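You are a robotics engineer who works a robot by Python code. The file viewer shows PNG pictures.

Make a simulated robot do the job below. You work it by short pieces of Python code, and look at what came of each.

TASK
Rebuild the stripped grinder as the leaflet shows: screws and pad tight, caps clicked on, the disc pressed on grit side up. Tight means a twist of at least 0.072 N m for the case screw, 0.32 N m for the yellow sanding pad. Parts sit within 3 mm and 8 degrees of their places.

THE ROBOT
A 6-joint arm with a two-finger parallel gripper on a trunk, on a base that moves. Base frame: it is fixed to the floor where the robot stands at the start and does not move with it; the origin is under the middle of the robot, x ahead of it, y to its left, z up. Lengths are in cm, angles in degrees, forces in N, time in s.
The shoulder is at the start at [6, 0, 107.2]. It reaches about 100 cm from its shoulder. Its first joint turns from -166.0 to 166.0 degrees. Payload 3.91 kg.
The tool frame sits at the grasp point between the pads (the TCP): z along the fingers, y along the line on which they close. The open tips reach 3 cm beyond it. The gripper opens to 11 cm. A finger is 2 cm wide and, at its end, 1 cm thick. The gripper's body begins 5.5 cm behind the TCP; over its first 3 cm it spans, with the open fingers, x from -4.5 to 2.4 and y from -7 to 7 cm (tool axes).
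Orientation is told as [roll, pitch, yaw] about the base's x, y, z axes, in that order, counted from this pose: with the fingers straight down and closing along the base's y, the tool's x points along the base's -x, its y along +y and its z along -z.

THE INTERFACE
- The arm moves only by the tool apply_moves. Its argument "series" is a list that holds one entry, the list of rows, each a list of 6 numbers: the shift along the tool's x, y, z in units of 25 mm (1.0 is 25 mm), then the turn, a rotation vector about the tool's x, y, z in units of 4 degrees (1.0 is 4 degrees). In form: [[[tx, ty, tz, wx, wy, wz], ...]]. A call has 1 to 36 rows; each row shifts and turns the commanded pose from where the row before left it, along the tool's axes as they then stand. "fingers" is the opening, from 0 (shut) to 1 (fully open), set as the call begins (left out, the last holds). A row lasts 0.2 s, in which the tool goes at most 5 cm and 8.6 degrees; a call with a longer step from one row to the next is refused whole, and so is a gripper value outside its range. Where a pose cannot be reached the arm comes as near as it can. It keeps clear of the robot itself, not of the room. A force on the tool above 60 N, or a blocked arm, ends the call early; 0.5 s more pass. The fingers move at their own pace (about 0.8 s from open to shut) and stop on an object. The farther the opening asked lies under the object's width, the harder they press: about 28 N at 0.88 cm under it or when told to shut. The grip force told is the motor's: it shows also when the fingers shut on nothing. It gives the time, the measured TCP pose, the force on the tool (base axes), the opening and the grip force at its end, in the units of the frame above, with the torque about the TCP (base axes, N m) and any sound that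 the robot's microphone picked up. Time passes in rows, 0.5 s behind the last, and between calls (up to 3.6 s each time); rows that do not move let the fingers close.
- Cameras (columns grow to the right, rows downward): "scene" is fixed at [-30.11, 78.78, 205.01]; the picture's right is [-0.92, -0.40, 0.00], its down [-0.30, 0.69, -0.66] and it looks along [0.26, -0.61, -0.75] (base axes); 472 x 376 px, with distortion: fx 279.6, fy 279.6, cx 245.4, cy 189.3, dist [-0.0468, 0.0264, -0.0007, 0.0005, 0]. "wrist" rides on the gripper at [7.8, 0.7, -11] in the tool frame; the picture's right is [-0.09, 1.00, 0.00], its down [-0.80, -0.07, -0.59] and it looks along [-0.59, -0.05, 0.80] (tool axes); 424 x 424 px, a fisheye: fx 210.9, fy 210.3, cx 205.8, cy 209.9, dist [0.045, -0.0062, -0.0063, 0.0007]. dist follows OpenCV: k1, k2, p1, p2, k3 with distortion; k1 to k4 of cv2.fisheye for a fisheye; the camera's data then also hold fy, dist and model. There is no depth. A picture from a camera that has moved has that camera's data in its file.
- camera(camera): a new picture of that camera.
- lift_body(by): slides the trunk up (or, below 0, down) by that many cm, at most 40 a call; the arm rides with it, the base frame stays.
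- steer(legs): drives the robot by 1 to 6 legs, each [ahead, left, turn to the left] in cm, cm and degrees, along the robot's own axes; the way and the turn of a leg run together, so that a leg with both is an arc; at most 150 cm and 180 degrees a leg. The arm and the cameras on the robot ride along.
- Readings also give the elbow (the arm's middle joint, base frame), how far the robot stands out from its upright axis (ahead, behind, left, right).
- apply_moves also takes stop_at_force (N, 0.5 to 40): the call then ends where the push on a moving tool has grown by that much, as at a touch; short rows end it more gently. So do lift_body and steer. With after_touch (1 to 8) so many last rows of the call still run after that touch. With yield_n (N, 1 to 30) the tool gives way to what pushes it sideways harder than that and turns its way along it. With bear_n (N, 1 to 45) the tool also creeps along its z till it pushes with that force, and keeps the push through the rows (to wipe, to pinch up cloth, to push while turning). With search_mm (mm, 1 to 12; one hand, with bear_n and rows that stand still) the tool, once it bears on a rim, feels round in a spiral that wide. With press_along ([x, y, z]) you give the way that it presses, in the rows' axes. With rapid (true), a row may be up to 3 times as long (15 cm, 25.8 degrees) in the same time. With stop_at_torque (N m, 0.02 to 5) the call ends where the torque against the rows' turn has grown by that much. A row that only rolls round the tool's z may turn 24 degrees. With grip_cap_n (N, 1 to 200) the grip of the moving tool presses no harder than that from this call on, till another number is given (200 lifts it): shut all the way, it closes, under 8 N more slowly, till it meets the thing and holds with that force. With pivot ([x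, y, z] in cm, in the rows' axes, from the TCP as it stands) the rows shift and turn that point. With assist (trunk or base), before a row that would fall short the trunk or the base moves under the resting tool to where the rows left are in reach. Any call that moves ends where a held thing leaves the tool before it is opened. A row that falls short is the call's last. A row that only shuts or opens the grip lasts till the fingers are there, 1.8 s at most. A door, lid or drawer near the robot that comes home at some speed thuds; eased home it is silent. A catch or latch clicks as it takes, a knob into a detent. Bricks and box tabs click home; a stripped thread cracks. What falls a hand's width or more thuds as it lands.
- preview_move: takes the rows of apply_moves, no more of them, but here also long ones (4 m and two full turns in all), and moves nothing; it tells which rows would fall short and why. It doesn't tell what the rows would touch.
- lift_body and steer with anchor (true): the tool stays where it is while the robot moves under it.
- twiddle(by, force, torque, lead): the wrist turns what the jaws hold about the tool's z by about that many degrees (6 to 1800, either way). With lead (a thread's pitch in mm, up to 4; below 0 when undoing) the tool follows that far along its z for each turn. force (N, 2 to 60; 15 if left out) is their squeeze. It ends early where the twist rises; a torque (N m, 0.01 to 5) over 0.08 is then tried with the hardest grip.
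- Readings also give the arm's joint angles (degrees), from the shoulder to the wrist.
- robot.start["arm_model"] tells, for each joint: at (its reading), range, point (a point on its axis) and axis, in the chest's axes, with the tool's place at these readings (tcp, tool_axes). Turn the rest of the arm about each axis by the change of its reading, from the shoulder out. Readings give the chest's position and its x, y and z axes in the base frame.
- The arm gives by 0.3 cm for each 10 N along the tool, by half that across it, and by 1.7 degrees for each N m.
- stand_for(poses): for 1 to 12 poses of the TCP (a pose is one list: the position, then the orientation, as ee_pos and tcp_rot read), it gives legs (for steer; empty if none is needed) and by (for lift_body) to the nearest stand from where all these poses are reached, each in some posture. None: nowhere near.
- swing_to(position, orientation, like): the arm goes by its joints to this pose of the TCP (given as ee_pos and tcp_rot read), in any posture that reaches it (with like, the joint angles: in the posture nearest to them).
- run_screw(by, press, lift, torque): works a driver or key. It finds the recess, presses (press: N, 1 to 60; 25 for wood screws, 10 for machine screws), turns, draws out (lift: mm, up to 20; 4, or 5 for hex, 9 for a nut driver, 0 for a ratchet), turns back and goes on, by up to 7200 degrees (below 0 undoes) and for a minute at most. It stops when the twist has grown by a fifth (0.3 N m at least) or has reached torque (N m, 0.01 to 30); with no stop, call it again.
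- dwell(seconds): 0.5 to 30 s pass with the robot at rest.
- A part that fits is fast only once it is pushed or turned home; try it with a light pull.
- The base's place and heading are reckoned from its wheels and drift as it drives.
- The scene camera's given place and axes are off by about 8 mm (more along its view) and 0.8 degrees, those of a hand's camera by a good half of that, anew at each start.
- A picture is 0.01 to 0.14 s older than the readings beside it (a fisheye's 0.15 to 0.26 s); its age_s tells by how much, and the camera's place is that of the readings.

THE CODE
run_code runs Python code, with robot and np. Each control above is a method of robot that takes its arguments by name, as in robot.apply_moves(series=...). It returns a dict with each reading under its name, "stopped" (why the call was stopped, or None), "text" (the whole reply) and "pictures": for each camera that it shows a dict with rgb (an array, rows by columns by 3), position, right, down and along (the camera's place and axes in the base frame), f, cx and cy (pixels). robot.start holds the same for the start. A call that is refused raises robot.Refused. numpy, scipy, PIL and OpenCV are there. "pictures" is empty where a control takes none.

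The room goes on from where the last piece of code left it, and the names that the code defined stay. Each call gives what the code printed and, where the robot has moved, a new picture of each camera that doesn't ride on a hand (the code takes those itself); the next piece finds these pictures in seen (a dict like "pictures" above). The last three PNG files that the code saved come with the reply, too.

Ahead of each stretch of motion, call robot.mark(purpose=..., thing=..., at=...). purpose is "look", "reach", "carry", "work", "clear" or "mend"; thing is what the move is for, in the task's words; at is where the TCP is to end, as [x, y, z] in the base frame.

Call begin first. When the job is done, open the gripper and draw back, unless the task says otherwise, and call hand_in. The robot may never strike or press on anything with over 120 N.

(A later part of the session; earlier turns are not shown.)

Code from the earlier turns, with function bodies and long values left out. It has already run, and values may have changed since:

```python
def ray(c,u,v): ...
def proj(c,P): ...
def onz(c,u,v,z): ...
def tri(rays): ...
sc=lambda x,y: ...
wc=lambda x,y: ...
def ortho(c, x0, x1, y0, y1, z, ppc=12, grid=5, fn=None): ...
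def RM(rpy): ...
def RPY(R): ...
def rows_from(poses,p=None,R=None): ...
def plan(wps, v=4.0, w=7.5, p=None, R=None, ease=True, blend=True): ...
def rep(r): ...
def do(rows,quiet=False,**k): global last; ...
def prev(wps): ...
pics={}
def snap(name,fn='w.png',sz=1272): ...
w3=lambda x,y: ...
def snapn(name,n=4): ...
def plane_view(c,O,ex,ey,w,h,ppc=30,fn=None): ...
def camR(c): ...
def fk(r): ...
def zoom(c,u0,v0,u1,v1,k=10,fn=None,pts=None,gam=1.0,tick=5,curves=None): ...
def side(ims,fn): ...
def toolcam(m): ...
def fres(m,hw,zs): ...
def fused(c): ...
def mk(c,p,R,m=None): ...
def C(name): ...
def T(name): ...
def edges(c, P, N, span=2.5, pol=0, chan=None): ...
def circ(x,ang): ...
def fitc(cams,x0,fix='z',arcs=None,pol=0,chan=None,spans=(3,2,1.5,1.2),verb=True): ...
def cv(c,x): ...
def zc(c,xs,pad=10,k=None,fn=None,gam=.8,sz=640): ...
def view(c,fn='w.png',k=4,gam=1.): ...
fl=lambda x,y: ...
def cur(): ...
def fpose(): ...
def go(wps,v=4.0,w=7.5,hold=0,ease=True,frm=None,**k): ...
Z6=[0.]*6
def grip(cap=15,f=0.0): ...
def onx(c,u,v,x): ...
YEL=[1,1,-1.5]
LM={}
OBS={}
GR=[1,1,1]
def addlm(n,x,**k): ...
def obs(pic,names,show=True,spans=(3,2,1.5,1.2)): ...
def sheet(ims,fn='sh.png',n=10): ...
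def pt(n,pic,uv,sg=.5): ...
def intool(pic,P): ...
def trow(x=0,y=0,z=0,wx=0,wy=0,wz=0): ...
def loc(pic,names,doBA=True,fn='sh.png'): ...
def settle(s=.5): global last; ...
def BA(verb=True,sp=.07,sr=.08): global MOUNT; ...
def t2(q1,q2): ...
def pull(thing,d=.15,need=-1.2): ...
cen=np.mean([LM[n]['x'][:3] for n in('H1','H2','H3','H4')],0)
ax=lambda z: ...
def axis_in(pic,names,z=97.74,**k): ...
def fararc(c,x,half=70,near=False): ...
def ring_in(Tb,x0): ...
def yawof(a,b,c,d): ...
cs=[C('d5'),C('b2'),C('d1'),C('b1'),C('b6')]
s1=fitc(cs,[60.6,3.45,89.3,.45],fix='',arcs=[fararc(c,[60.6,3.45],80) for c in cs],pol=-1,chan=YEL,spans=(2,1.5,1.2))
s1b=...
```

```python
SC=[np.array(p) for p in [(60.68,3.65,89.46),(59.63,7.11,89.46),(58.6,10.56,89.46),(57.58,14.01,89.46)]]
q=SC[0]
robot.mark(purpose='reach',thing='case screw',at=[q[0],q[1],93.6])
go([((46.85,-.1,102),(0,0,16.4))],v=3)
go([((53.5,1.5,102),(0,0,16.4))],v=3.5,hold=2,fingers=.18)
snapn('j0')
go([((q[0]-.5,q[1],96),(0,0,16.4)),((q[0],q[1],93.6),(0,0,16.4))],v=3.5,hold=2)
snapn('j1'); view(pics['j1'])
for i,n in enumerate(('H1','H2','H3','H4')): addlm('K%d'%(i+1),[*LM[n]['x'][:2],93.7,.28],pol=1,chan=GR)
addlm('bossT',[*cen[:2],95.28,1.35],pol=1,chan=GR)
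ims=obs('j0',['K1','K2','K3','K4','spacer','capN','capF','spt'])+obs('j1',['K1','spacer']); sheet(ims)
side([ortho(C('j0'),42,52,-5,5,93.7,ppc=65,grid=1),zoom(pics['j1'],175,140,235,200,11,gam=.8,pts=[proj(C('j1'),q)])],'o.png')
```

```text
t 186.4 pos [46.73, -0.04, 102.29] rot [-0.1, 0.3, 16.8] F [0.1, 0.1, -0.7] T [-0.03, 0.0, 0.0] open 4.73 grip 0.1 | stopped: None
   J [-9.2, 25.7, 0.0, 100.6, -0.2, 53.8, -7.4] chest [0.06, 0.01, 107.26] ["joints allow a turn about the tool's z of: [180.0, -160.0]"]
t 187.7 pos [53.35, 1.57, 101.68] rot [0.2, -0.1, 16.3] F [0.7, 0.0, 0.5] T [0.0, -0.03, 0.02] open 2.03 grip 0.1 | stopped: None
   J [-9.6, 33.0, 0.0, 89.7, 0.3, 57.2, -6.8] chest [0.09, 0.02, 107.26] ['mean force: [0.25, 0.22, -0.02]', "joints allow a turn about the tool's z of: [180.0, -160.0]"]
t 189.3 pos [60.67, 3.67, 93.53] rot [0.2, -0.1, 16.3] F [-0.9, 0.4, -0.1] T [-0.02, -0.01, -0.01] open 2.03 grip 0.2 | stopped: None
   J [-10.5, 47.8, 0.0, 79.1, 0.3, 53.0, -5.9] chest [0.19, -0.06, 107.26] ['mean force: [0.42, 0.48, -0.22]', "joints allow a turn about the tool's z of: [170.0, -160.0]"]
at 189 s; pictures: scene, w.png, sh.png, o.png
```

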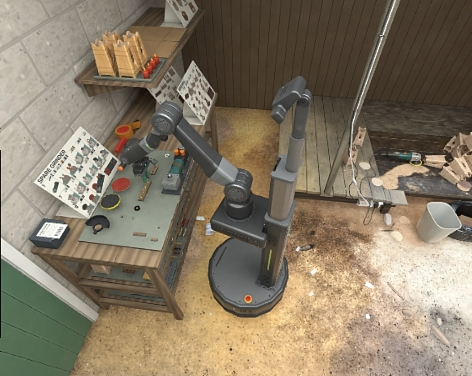

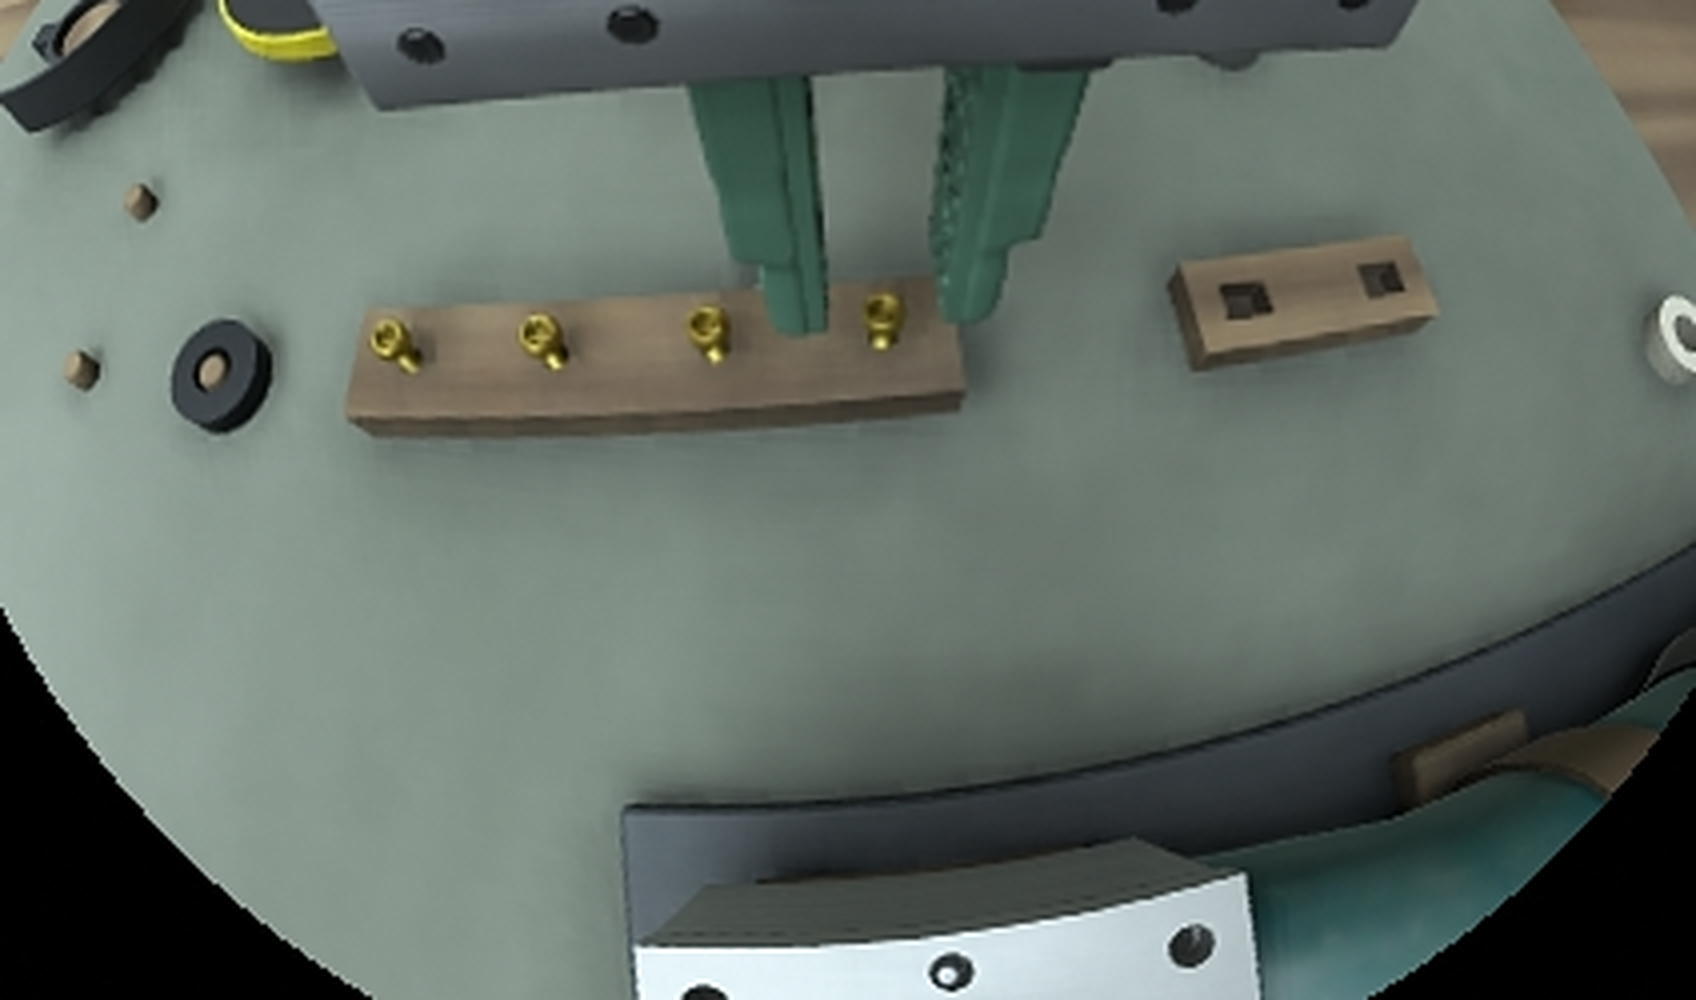

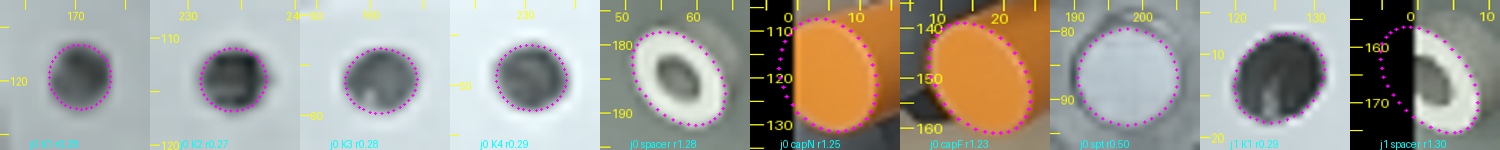

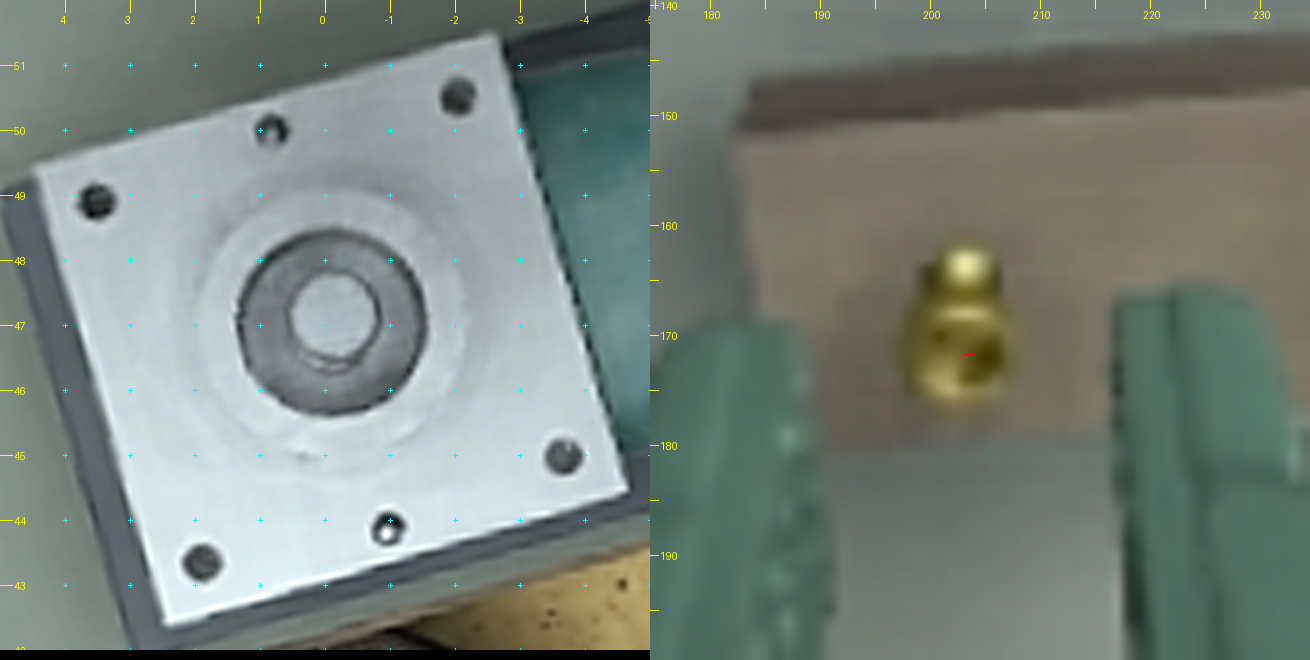

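```python
del OBS['j1']['spacer'], OBS['j0']['capN']
for p,uv in [('d5',(305.4,80.6)),('b2',(314.4,175.3)),('d1',(288.8,198)),('j1',(202.7,172))]: pt('s1',p,uv,.4)
for p,uv in [('d5',(346.5,85)),('b2',(351.8,174)),('d1',(323.3,195.8)),('j1',fl(707,323))]: pt('s2',p,uv,.5)
for p,uv in [('d5',fl(177,635)),('b2',fl(168,302)),('d1',fl(281,222)),('j1',fl(538,331))]: pt('s3',p,uv,.6)
for p,uv in [('d5',fl(72,606)),('b2',fl(72,302)),('d1',fl(179,227)),('j1',fl(387,336))]: pt('s4',p,uv,.6)
BA(verb=False); print([LM[n]['x'][:3] for n in ('s1','s2','s3','s4','K1','H1')])
d=intool('j1',LM['s1']['x']); print(d)
robot.mark(purpose='reach',thing='case screw',at=[60.68,3.65,92.1])
r=do([trow(d[0]*.7-.05,(d[1]+.03)*.7,.5),trow(0,0,.5),trow(0,0,d[2]-2.62-1.0),Z6,Z6])
snapn('j2'); Tb=T('j2')
zoom(pics['j2'],180,160,228,200,16,'z.png',gam=.8,pts=[proj(Tb,[0,-.03,2.62])])
```

```text
mount [-0.11  0.18 -0.28  0.12 -0.37  0.13] rms 0.36
[array([60.67,  3.6 , 89.51]), array([59.63,  7.02, 89.57]), array([58.62, 10.44, 89.54]), array([57.64, 13.97, 89.47]), array([50.45, -2.09, 93.72]), array([50.4 , -2.07, 93.07])]
[ 0.07 -0.07  4.09]
t 190.4 pos [60.64, 3.78, 92.07] rot [0.2, -0.1, 16.3] F [-0.8, 0.6, 0.6] T [-0.01, 0.02, -0.04] open 2.03 grip 0.1 | stopped: None
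   J [-10.6, 49.2, 0.0, 79.5, 0.3, 51.2, -5.9] chest [0.19, -0.06, 107.26] ['mean force: [-0.51, -0.02, 0.0]', "joints allow a turn about the tool's z of: [170.0, -160.0]"]
at 190 s; pictures: scene, z.png
```

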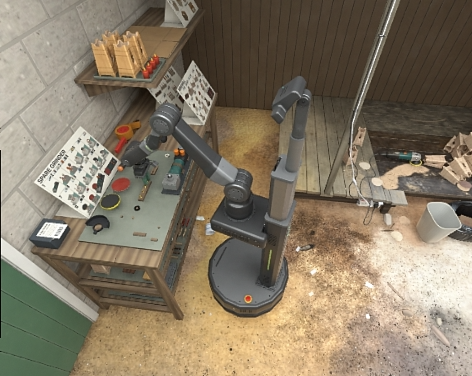

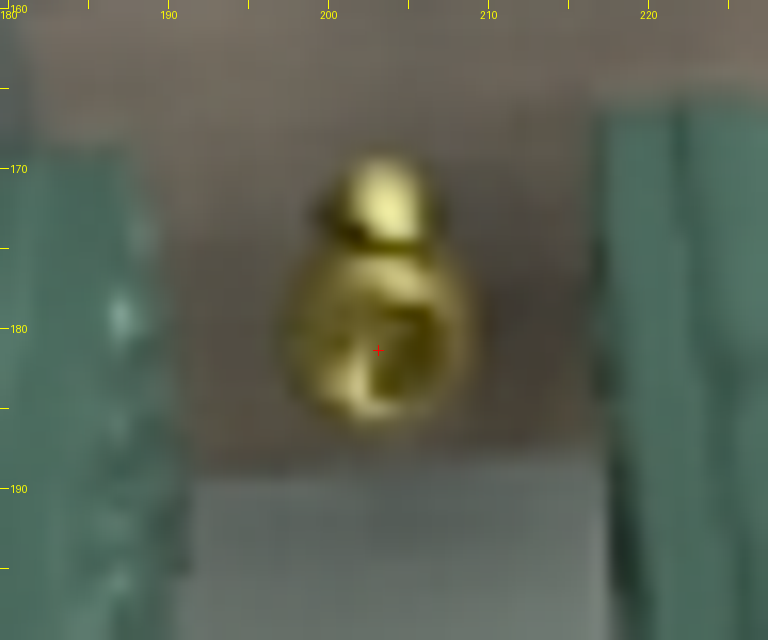

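```python
r=grip(20); zg=fpose()[0][2]
k=LM['K1']['x']; p=cur()[0]
if r['opening']>.6:
    robot.mark(purpose='carry',thing='case screw',at=[k[0],k[1],99.9])
    go([((p[0],p[1],95),(0,0,16.4)),((56,0.5,100.3),(0,0,16.4)),((k[0]+.8,k[1]+.2,100.6),(0,0,16.4)),((k[0],k[1],99.9),(0,0,16.4))],v=3,hold=2)
    snapn('j3'); view(pics['j3'])
    zoom(pics['j3'],180,145,228,200,15,'z.png',gam=.8,pts=[proj(Tb,[0,-.03,z]) for z in(2.62,4,5)])
```

```text
t 191.6 pos [60.66, 3.73, 92.06] rot [0.3, 0.1, 16.3] F [0.2, 0.1, 0.8] T [-0.03, 0.04, 0.02] open 0.84 grip 19.9 | stopped: None
   J [-10.5, 49.2, 0.0, 79.4, 0.3, 51.5, -5.9] chest [0.19, -0.06, 107.26] ['mean force: [-0.02, 0.17, 0.15]', "joints allow a turn about the tool's z of: [170.0, -160.0]"]
t 193.5 pos [50.6, -2.4, 100.01] rot [-0.3, 0.1, 16.8] F [0.0, 1.1, -0.1] T [0.01, 0.03, -0.05] open 0.84 grip 19.8 | stopped: None
   J [-5.5, 31.9, 0.0, 95.5, -0.3, 52.7, -11.0] chest [0.14, -0.08, 107.26] ['mean force: [0.07, -0.07, 0.01]', "joints allow a turn about the tool's z of: [180.0, -160.0]"]
at 194 s; pictures: scene, w.png, z.png
```

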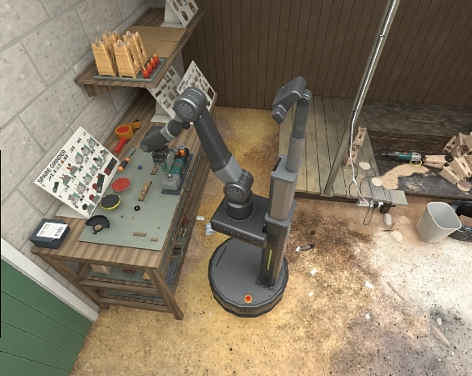

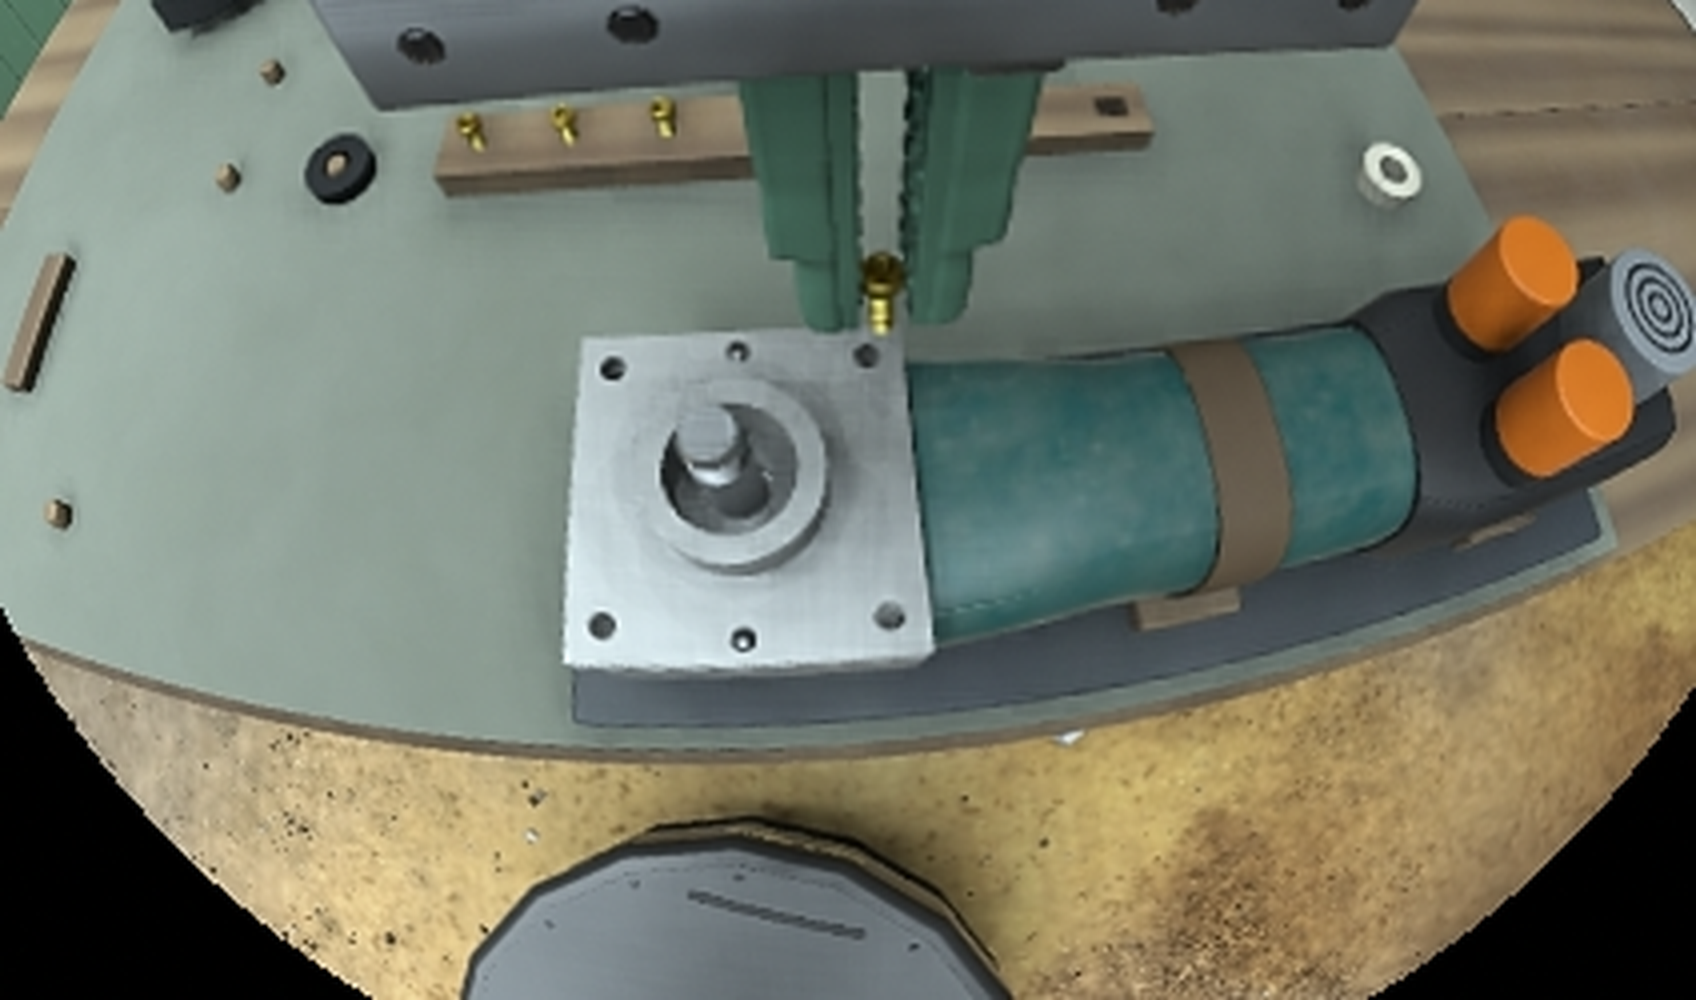

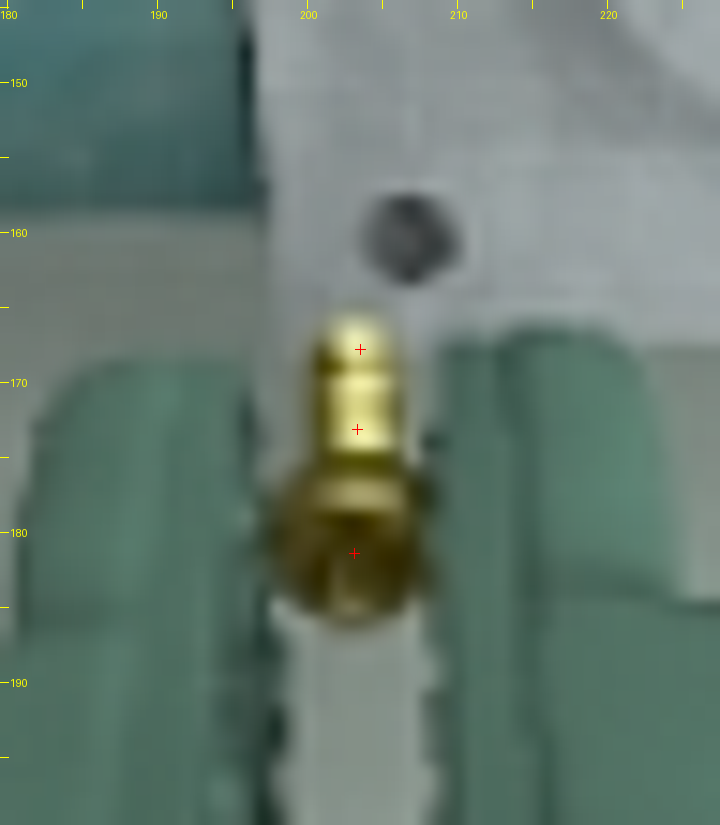

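```python
KS=['K1','K2','K3','K4']
def hole_in(pic,n,names):
    P=loc(pic,names); d=intool(pic,LM[n]['x'])
    if n in OBS[pic]: d=onz(T(pic),*OBS[pic][n][0],d[2])
    print(n,'in tool',d); return d
d=hole_in('j3','K1',KS+['spacer','capN','capF'])
tip=onz(T('j3'),203.3,167.8,5.0); print('tip',tip,'head',onz(T('j3'),202.9,181,2.62))
e=d-tip
robot.mark(purpose='carry',thing='case screw',at=[50.45,-2.09,99.05])
r=do([trow(e[0]*.75-.04,e[1]*.8,.5),trow(0,0,e[2]-.5-.45),Z6,Z6])
snapn('j4'); d=hole_in('j4','K1',KS[1:]+['spacer','capN','capF'])
zoom(pics['j4'],185,150,225,192,18,'z.png',gam=.8,curves=[cv(T('j4'),[*d,.28])],pts=[proj(T('j4'),[tip[0],tip[1],d[2]])])
```

```text
mount [-0.11  0.18 -0.28  0.12 -0.37  0.13] rms 0.36
j3 pose [50.66 -2.29 99.99] [-0.23  0.12 16.72] {'K1': 0.1, 'K2': 0.0, 'K3': 0.0, 'K4': 0.0, 'spacer': 0.1, 'capN': 0.1, 'capF': 0.1}
K1 in tool [0.12 0.27 6.24]
tip [ 0.   -0.05  5.  ] head [ 0.04 -0.05  2.62]
t 194.4 pos [50.33, -2.21, 99.16] rot [-0.3, 0.2, 16.8] F [0.4, 0.2, -0.7] T [0.01, -0.01, -0.02] open 0.84 grip 20.1 | stopped: None
   J [-5.7, 32.6, 0.0, 96.2, -0.4, 51.3, -10.8] chest [0.14, -0.08, 107.26] ['mean force: [0.18, -0.05, -0.11]', "joints allow a turn about the tool's z of: [180.0, -160.0]"]
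mount [-0.11  0.18 -0.28  0.12 -0.37  0.13] rms 0.36
j4 pose [50.45 -2.17 99.11] [-0.25  0.17 16.73] {'K2': 0.0, 'K3': 0.0, 'K4': 0.0, 'spacer': 0.1, 'capN': 0.1, 'capF': 0.1}
K1 in tool [-0.04  0.09  5.37]
at 194 s; pictures: scene, sh.png, z.png
```

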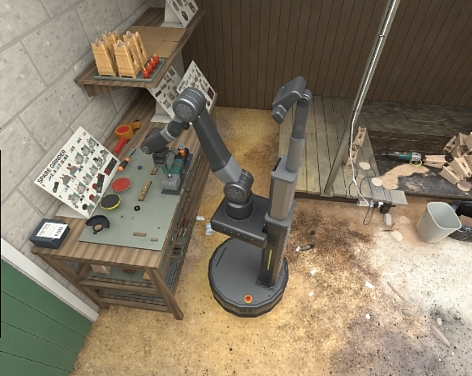

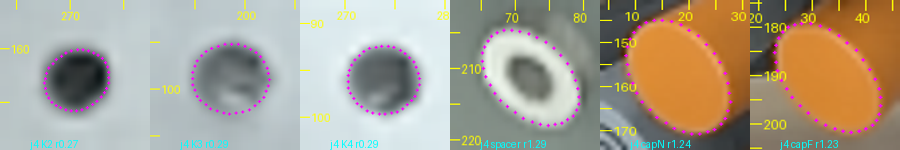

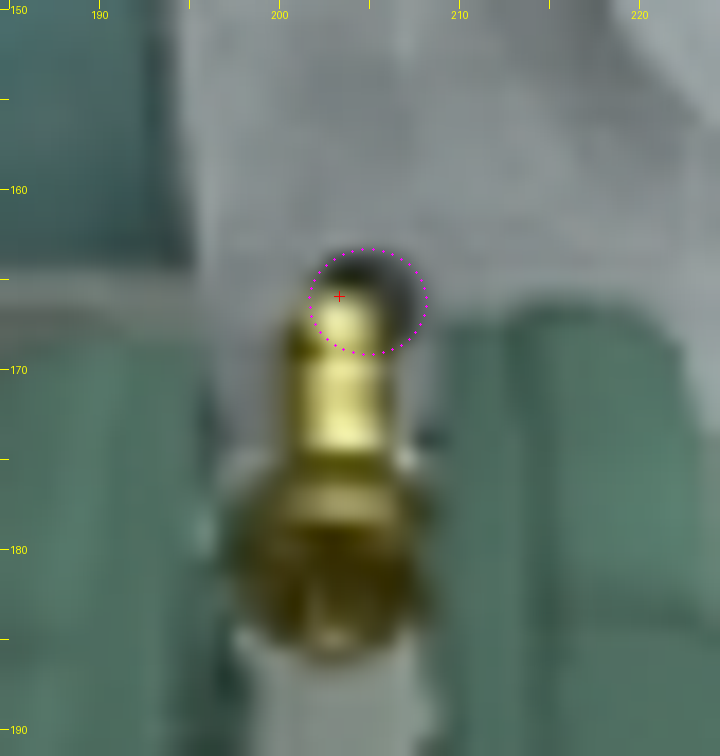

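```python
r=do([trow(-.04,.125,.15),Z6,Z6])
snapn('j5'); d=hole_in('j5','K1',KS[1:]+['spacer','capN','capF'])
zoom(pics['j5'],185,150,225,192,18,'z.png',gam=.8,curves=[cv(T('j5'),[*d,.28])],pts=[proj(T('j5'),[tip[0],tip[1],d[2]])])
```

```text
t 195.1 pos [50.4, -1.99, 99.02] rot [-0.3, 0.2, 16.8] F [0.0, -0.6, -0.3] T [0.0, -0.02, -0.01] open 0.84 grip 19.8 | stopped: None
   J [-6.0, 32.7, 0.0, 96.3, -0.4, 51.0, -10.6] chest [0.14, -0.08, 107.26] ['mean force: [-0.04, 0.08, -0.07]', "joints allow a turn about the tool's z of: [180.0, -160.0]"]
mount [-0.11  0.18 -0.28  0.12 -0.37  0.13] rms 0.36
j5 pose [50.48 -1.98 98.97] [-0.22  0.19 16.73] {'K2': 0.1, 'K3': 0.1, 'K4': 0.0, 'spacer': 0.1, 'capN': 0.0, 'capF': 0.1}
K1 in tool [ 0.04 -0.09  5.23]
at 195 s; pictures: scene, sh.png, z.png
```

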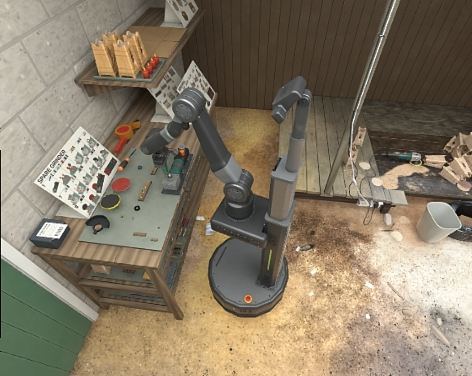

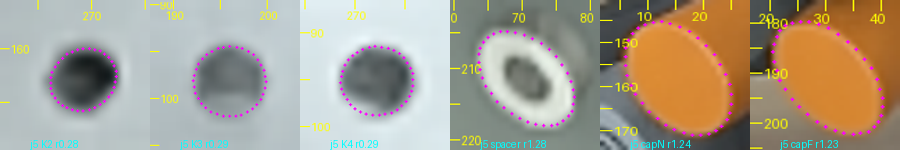

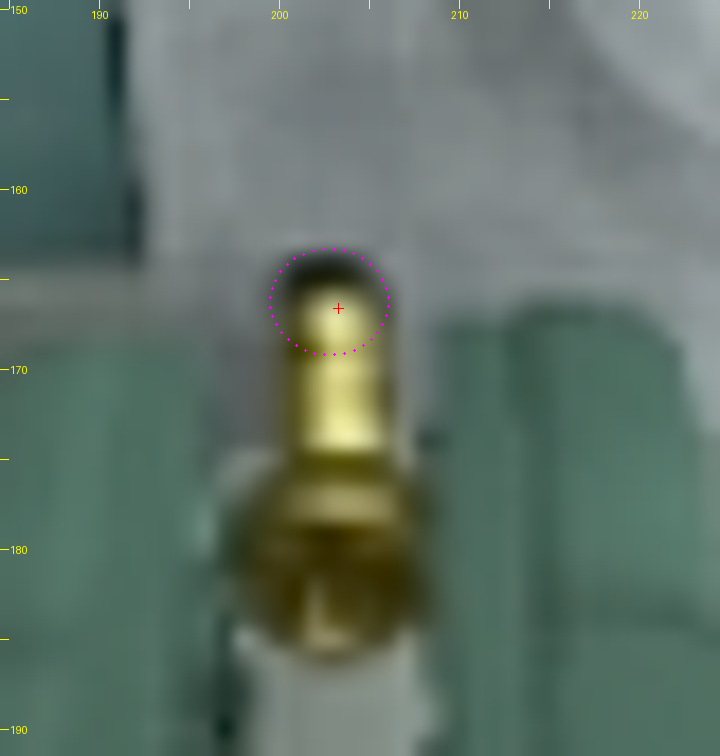

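```python
robot.mark(purpose='carry',thing='case screw',at=[50.45,-2.05,97.5])
r=do([trow(0,-.01,.15)]+[trow(0,0,.15)]*11,stop_at_force=2.5)
snapn('j6'); d=hole_in('j6','K1',KS[1:]+['spacer','capN','capF'])
zoom(pics['j6'],185,150,225,192,18,'z.png',gam=.8,curves=[cv(T('j6'),[*d,.28])])
```

```text
t 198.2 pos [50.42, -2.09, 97.25] rot [-0.3, 0.2, 16.8] F [0.2, 0.1, 0.2] T [-0.05, 0.02, -0.01] open 0.84 grip 19.7 | stopped: None
   J [-6.1, 34.6, 0.0, 97.1, -0.4, 48.4, -10.4] chest [0.14, -0.08, 107.26] ["joints allow a turn about the tool's z of: [180.0, -160.0]"]
mount [-0.11  0.18 -0.28  0.12 -0.37  0.13] rms 0.36
j6 pose [50.52 -1.98 97.17] [-0.24  0.15 16.75] {'K2': 0.3, 'K3': 0.3, 'K4': 0.1, 'spacer': 0.1, 'capN': 0.1, 'capF': 0.1}
K1 in tool [ 0.09 -0.08  3.43]
at 198 s; pictures: scene, sh.png, z.png
```

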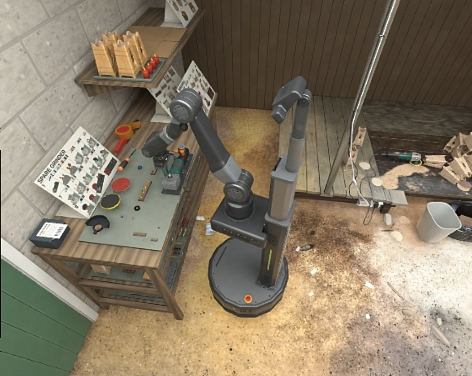

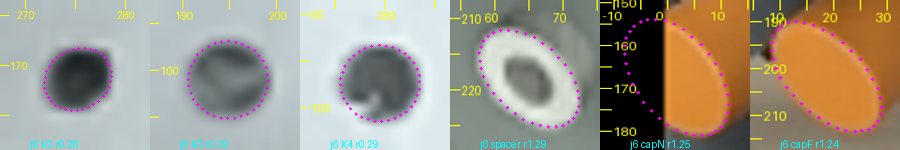

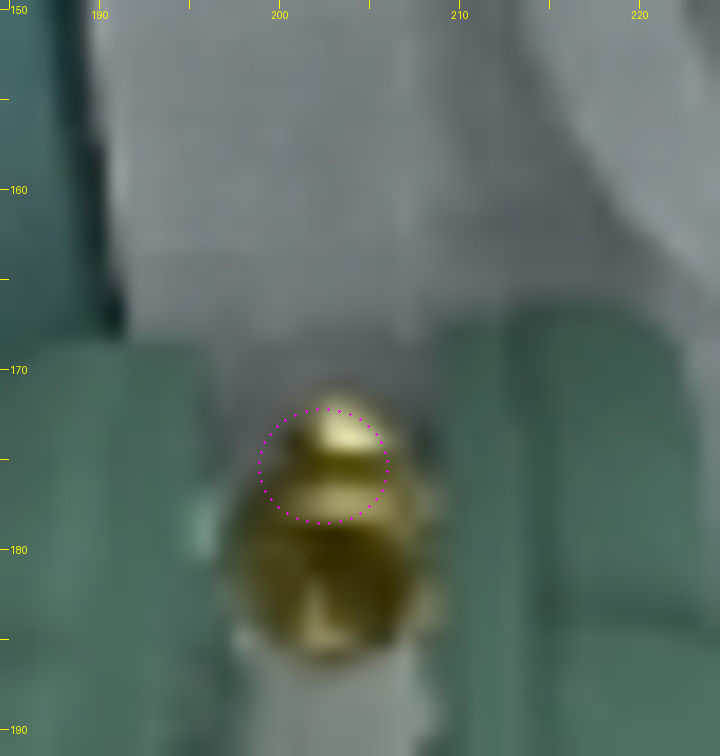

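```python
OBS['j6'].pop('capN')
r=do([trow(0,0,.08)]*6,stop_at_force=2.5)
snapn('j7'); d=hole_in('j7','K1',KS[1:]+['spacer','capF'])
zoom(pics['j7'],185,150,225,192,18,'z.png',gam=.8,curves=[cv(T('j7'),[*d,.28])])
```

```text
t 199.8 pos [50.52, -2.02, 96.95] rot [-0.2, 0.2, 16.8] F [-0.6, 0.0, 0.3] T [-0.01, 0.01, 0.02] open 0.84 grip 19.9 | stopped: stopped in row 5: the force on the tool changed by as much as was asked; the commanded pose now lies on the row's line, as far along as the tool got
   J [-6.0, 34.8, 0.0, 97.1, -0.4, 48.1, -10.6] chest [0.14, -0.08, 107.25] ["joints allow a turn about the tool's z of: [180.0, -160.0]", "stopped in row 5: the force on the tool changed by as much as was asked; the commanded pose now lies on the row's line, as far along as the tool got"]
mount [-0.11  0.18 -0.28  0.12 -0.37  0.13] rms 0.37
j7 pose [50.54 -2.03 96.96] [-0.23  0.15 16.73] {'K2': 0.3, 'K3': 0.3, 'K4': 0.1, 'spacer': 0.2, 'capF': 0.1}
K1 in tool [ 0.09 -0.03  3.23]
at 200 s; pictures: scene, sh.png, z.png
```

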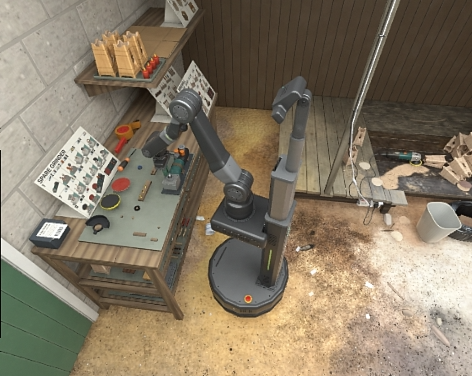

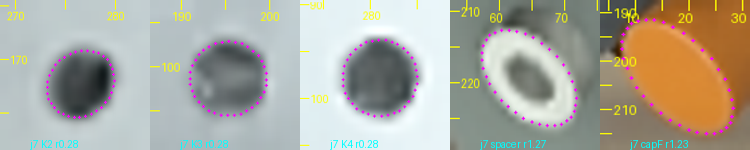

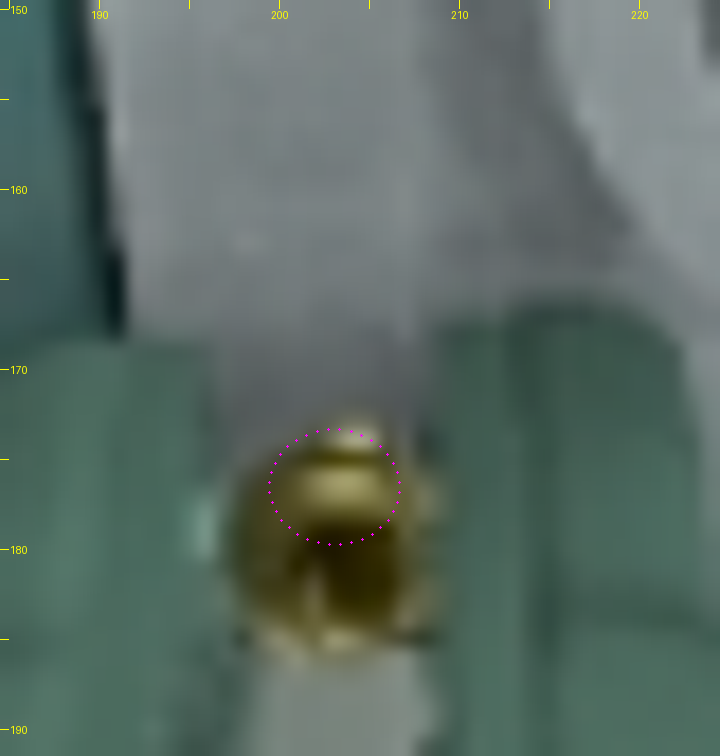

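```python
robot.mark(purpose='work',thing='case screw',at=[50.5,-2.03,96.98])
do([trow(0,0,-.04)],quiet=True)
last=robot.twiddle(by=540,force=15,torque=0.1); print(last['text'])
snapn('j8'); view(pics['j8'])
zoom(pics['j8'],180,150,230,200,16,'z.png',gam=.8)
```

```text
t: 235.4
ee_pos: [50.23, -2.0, 97.09]
tcp_rot: [-0.6, -0.7, 16.1]
wrist_force: [0.0, -0.2, -0.6]
mean force: [-0.24, -0.23, -0.36]
ft_torque: [0.01, 0.01, 0.0]
opening: 1.51
grasp_force: 0.0
joint angles: [-6.0, 34.3, 0.0, 98.1, -0.6, 46.7, -9.8]
elbow: [25.98, 2.18, 145.53]
trunk travel left (down, up): [-48.7, 5.3]
robot x, y, heading: [0.15, 0.38, 0.1]
stands out: [54.9, 28.0, 28.0, 28.0]
chest position: [0.14, -0.08, 107.26]
chest axes: [[1.0, 0.0, -0.001], [0.0, 1.0, -0.0001], [0.001, 0.0001, 1.0]]
fingers rolled: 540.0
strokes: 5
at 235 s; pictures: scene, w.png, z.png
```

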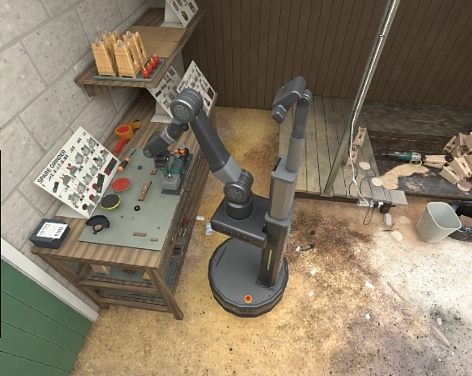

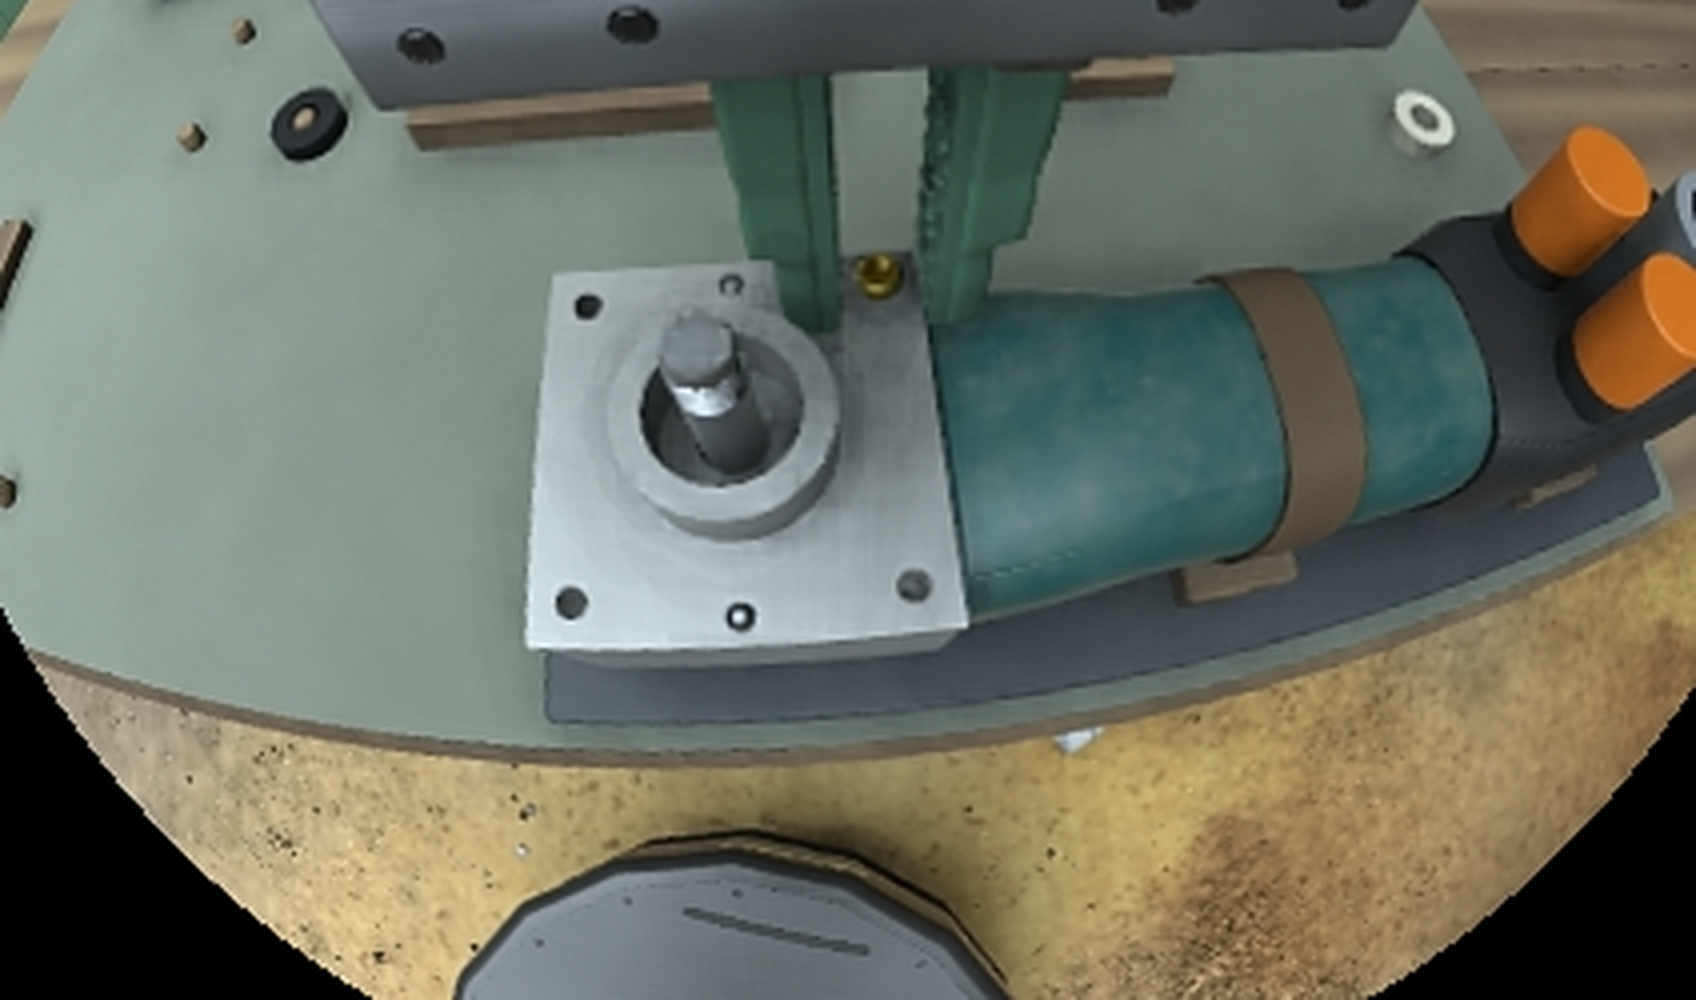

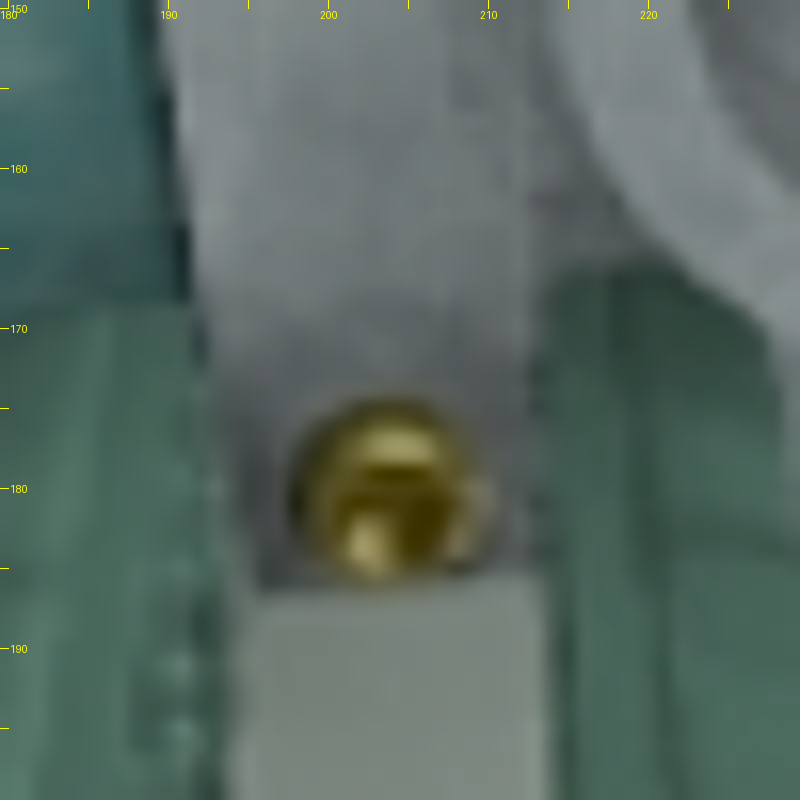

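```python
def headz(pic,n,uvs):
    c=C(pic); k=LM[n]['x']; out=[]
    for uv in uvs:
        o,d=ray(c,*uv); t=((k[:2]-o[:2])@d[:2])/(d[:2]@d[:2]); out.append((o+t*d)[2]-k[2])
    return np.round(out,2)
d=hole_in('j8','K1',KS[1:]+['spacer','capF'])
print('j8',headz('j8','K1',[(203.7,180.3)]),'j7',headz('j7','K1',[(203.2,180.4)]))
def hcurves(pic,n,gap): 
    k=LM[n]['x']; return [cv(C(pic),[k[0],k[1],k[2]+gap,.46]),cv(C(pic),[k[0],k[1],k[2]+gap+.33,.42])]
side([zoom(pics['j8'],190,165,218,192,20,gam=.8,curves=hcurves('j8','K1',0)),zoom(pics['j7'],190,165,218,192,20,gam=.8,curves=hcurves('j7','K1',0))],'z.png')
```

```text
mount [-0.11  0.18 -0.28  0.11 -0.37  0.13] rms 0.38
j8 pose [50.35 -2.09 97.06] [-0.52 -0.76 15.99] {'K2': 0.1, 'K3': 0.2, 'K4': 0.1, 'spacer': 0.2, 'capF': 0.4}
K1 in tool [-0.06 -0.    3.35]
j8 [0.44] j7 [0.61]
at 235 s; pictures: sh.png, z.png
```

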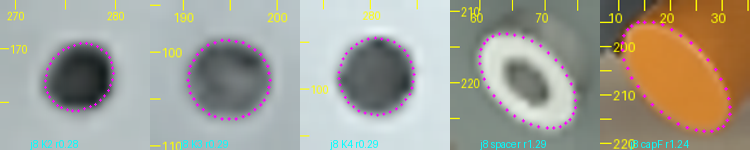

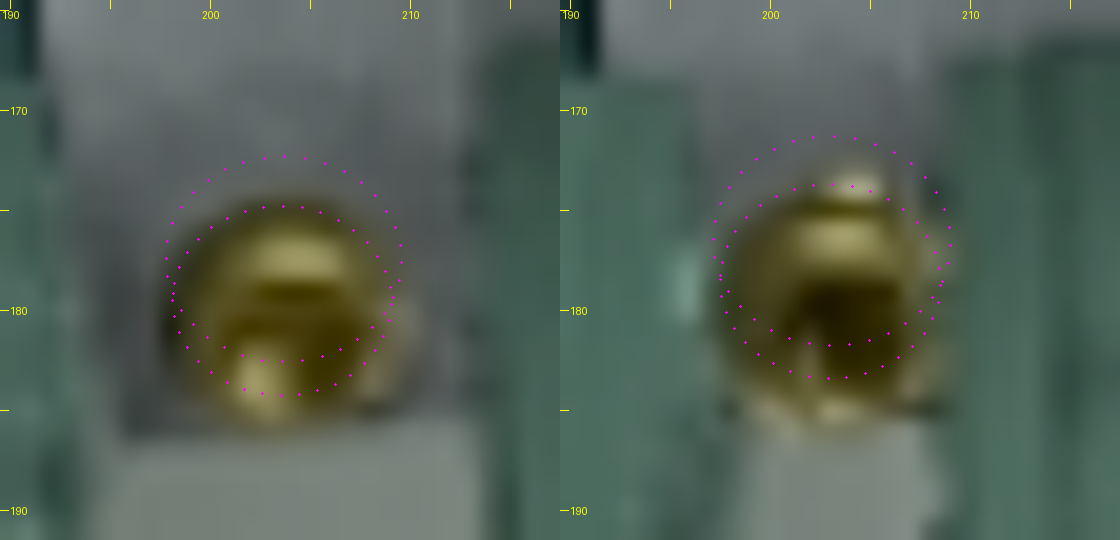

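```python
last=robot.twiddle(by=1500,force=15,torque=0.1,lead=0.25); rep(last)
snapn('j9'); d=hole_in('j9','K1',KS[1:]+['spacer'])
zoom(pics['j9'],190,165,218,192,20,'z.png',gam=.8,curves=hcurves('j9','K1',0))
```

```text
t 306.7 pos [50.29, -2.01, 97.15] rot [-0.5, -1.2, -12.2] F [-0.1, -0.5, -0.4] T [0.01, 0.03, -0.02] open 1.56 grip 0.0 | stopped: the twist at the wrist rose to the torque asked for
   J [-6.2, 34.1, 0.0, 98.3, -1.2, 46.5, 19.3] chest [0.14, -0.08, 107.26] ['mean force: [0.01, 0.33, -0.3]', 'fingers rolled: 1107.0', 'strokes: 9', 'stopped: the twist at the wrist rose to the torque asked for']
mount [-0.11  0.19 -0.28  0.13 -0.39  0.13] rms 0.44
j9 pose [50.36 -1.98 97.1 ] [ -0.54  -1.22 -12.41] {'K2': 0.2, 'K3': 0.4, 'K4': 0.0, 'spacer': 1.4}
K1 in tool [-0.04 -0.07  3.39]
at 307 s; pictures: scene, sh.png, z.png
```

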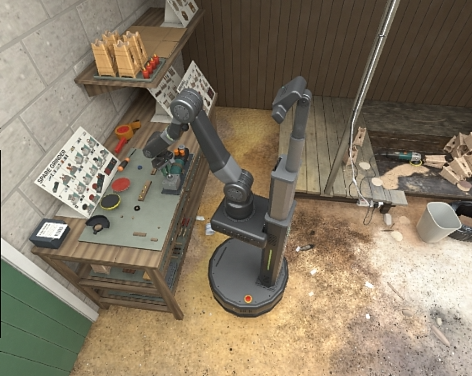

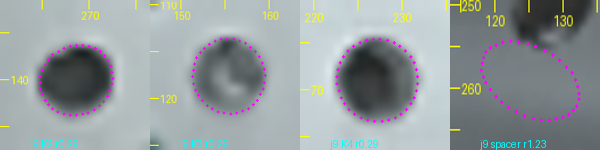

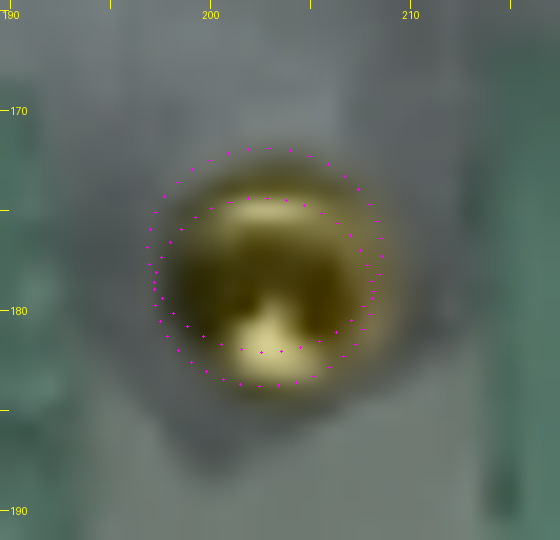

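```python
OBS['j9'].pop('spacer'); BA(verb=False)
robot.mark(purpose='work',thing='case screw',at=[50.3,-2.0,97.1])
r=grip(200)
r=do([trow(wz=.4)]*20,stop_at_torque=0.09)
tz=[]
for i in range(3):
    last=robot.dwell(seconds=.5); tz.append(last['ft_torque'])
print(tz,last['tcp_rot'],last['mean force'])
```

```text
mount [-0.11  0.18 -0.28  0.11 -0.36  0.13] rms 0.39
t 307.5 pos [50.31, -2.0, 97.18] rot [-0.5, -1.3, -12.3] F [0.5, -0.9, 1.9] T [0.0, 0.01, 0.0] open 0.76 grip 28.4 | stopped: None
   J [-6.2, 34.1, 0.0, 98.3, -1.2, 46.6, 19.3] chest [0.14, -0.09, 107.26] ['mean force: [0.19, 0.24, 0.03]', "joints allow a turn about the tool's z of: [150.0, -190.0]"]
t 312.5 pos [50.29, -2.01, 97.17] rot [-0.3, -1.2, -19.8] F [0.1, 0.0, 2.1] T [0.02, 0.0, 0.04] open 0.73 grip 27.5 | stopped: None
   J [-6.1, 34.1, 0.0, 98.2, -1.0, 46.6, 26.6] chest [0.15, 0.05, 107.11] ["joints allow a turn about the tool's z of: [140.0, -200.0]"]
[[0.05, 0.02, 0.05], [0.03, -0.01, 0.05], [0.05, -0.01, 0.02]] [-0.2, -1.1, -19.9] [0.61, 0.71, 2.15]
at 314 s; pictures: scene
```

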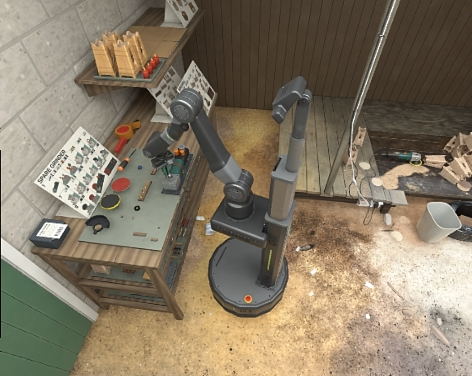

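```python
snapn('j10',8); d=hole_in('j10','K1',KS[1:])
k=LM['K1']['x']
side([ortho(C(n),k[0]-.9,k[0]+.9,k[1]-.9,k[1]+.9,k[2]+.33,ppc=300,grid=0).point(lambda v:int(255*(v/255)**.7)) for n in ('j9','j10')]+[zoom(pics['j10'],185,160,222,197,14,gam=.7)],'z.png')
```

```text
mount [-0.11  0.18 -0.28  0.11 -0.36  0.13] rms 0.39
j10 pose [50.38 -1.97 97.13] [ -0.23  -1.11 -19.98] {'K2': 0.1, 'K3': 0.2, 'K4': 0.1}
K1 in tool [-0.04 -0.09  3.41]
at 314 s; pictures: sh.png, z.png
```

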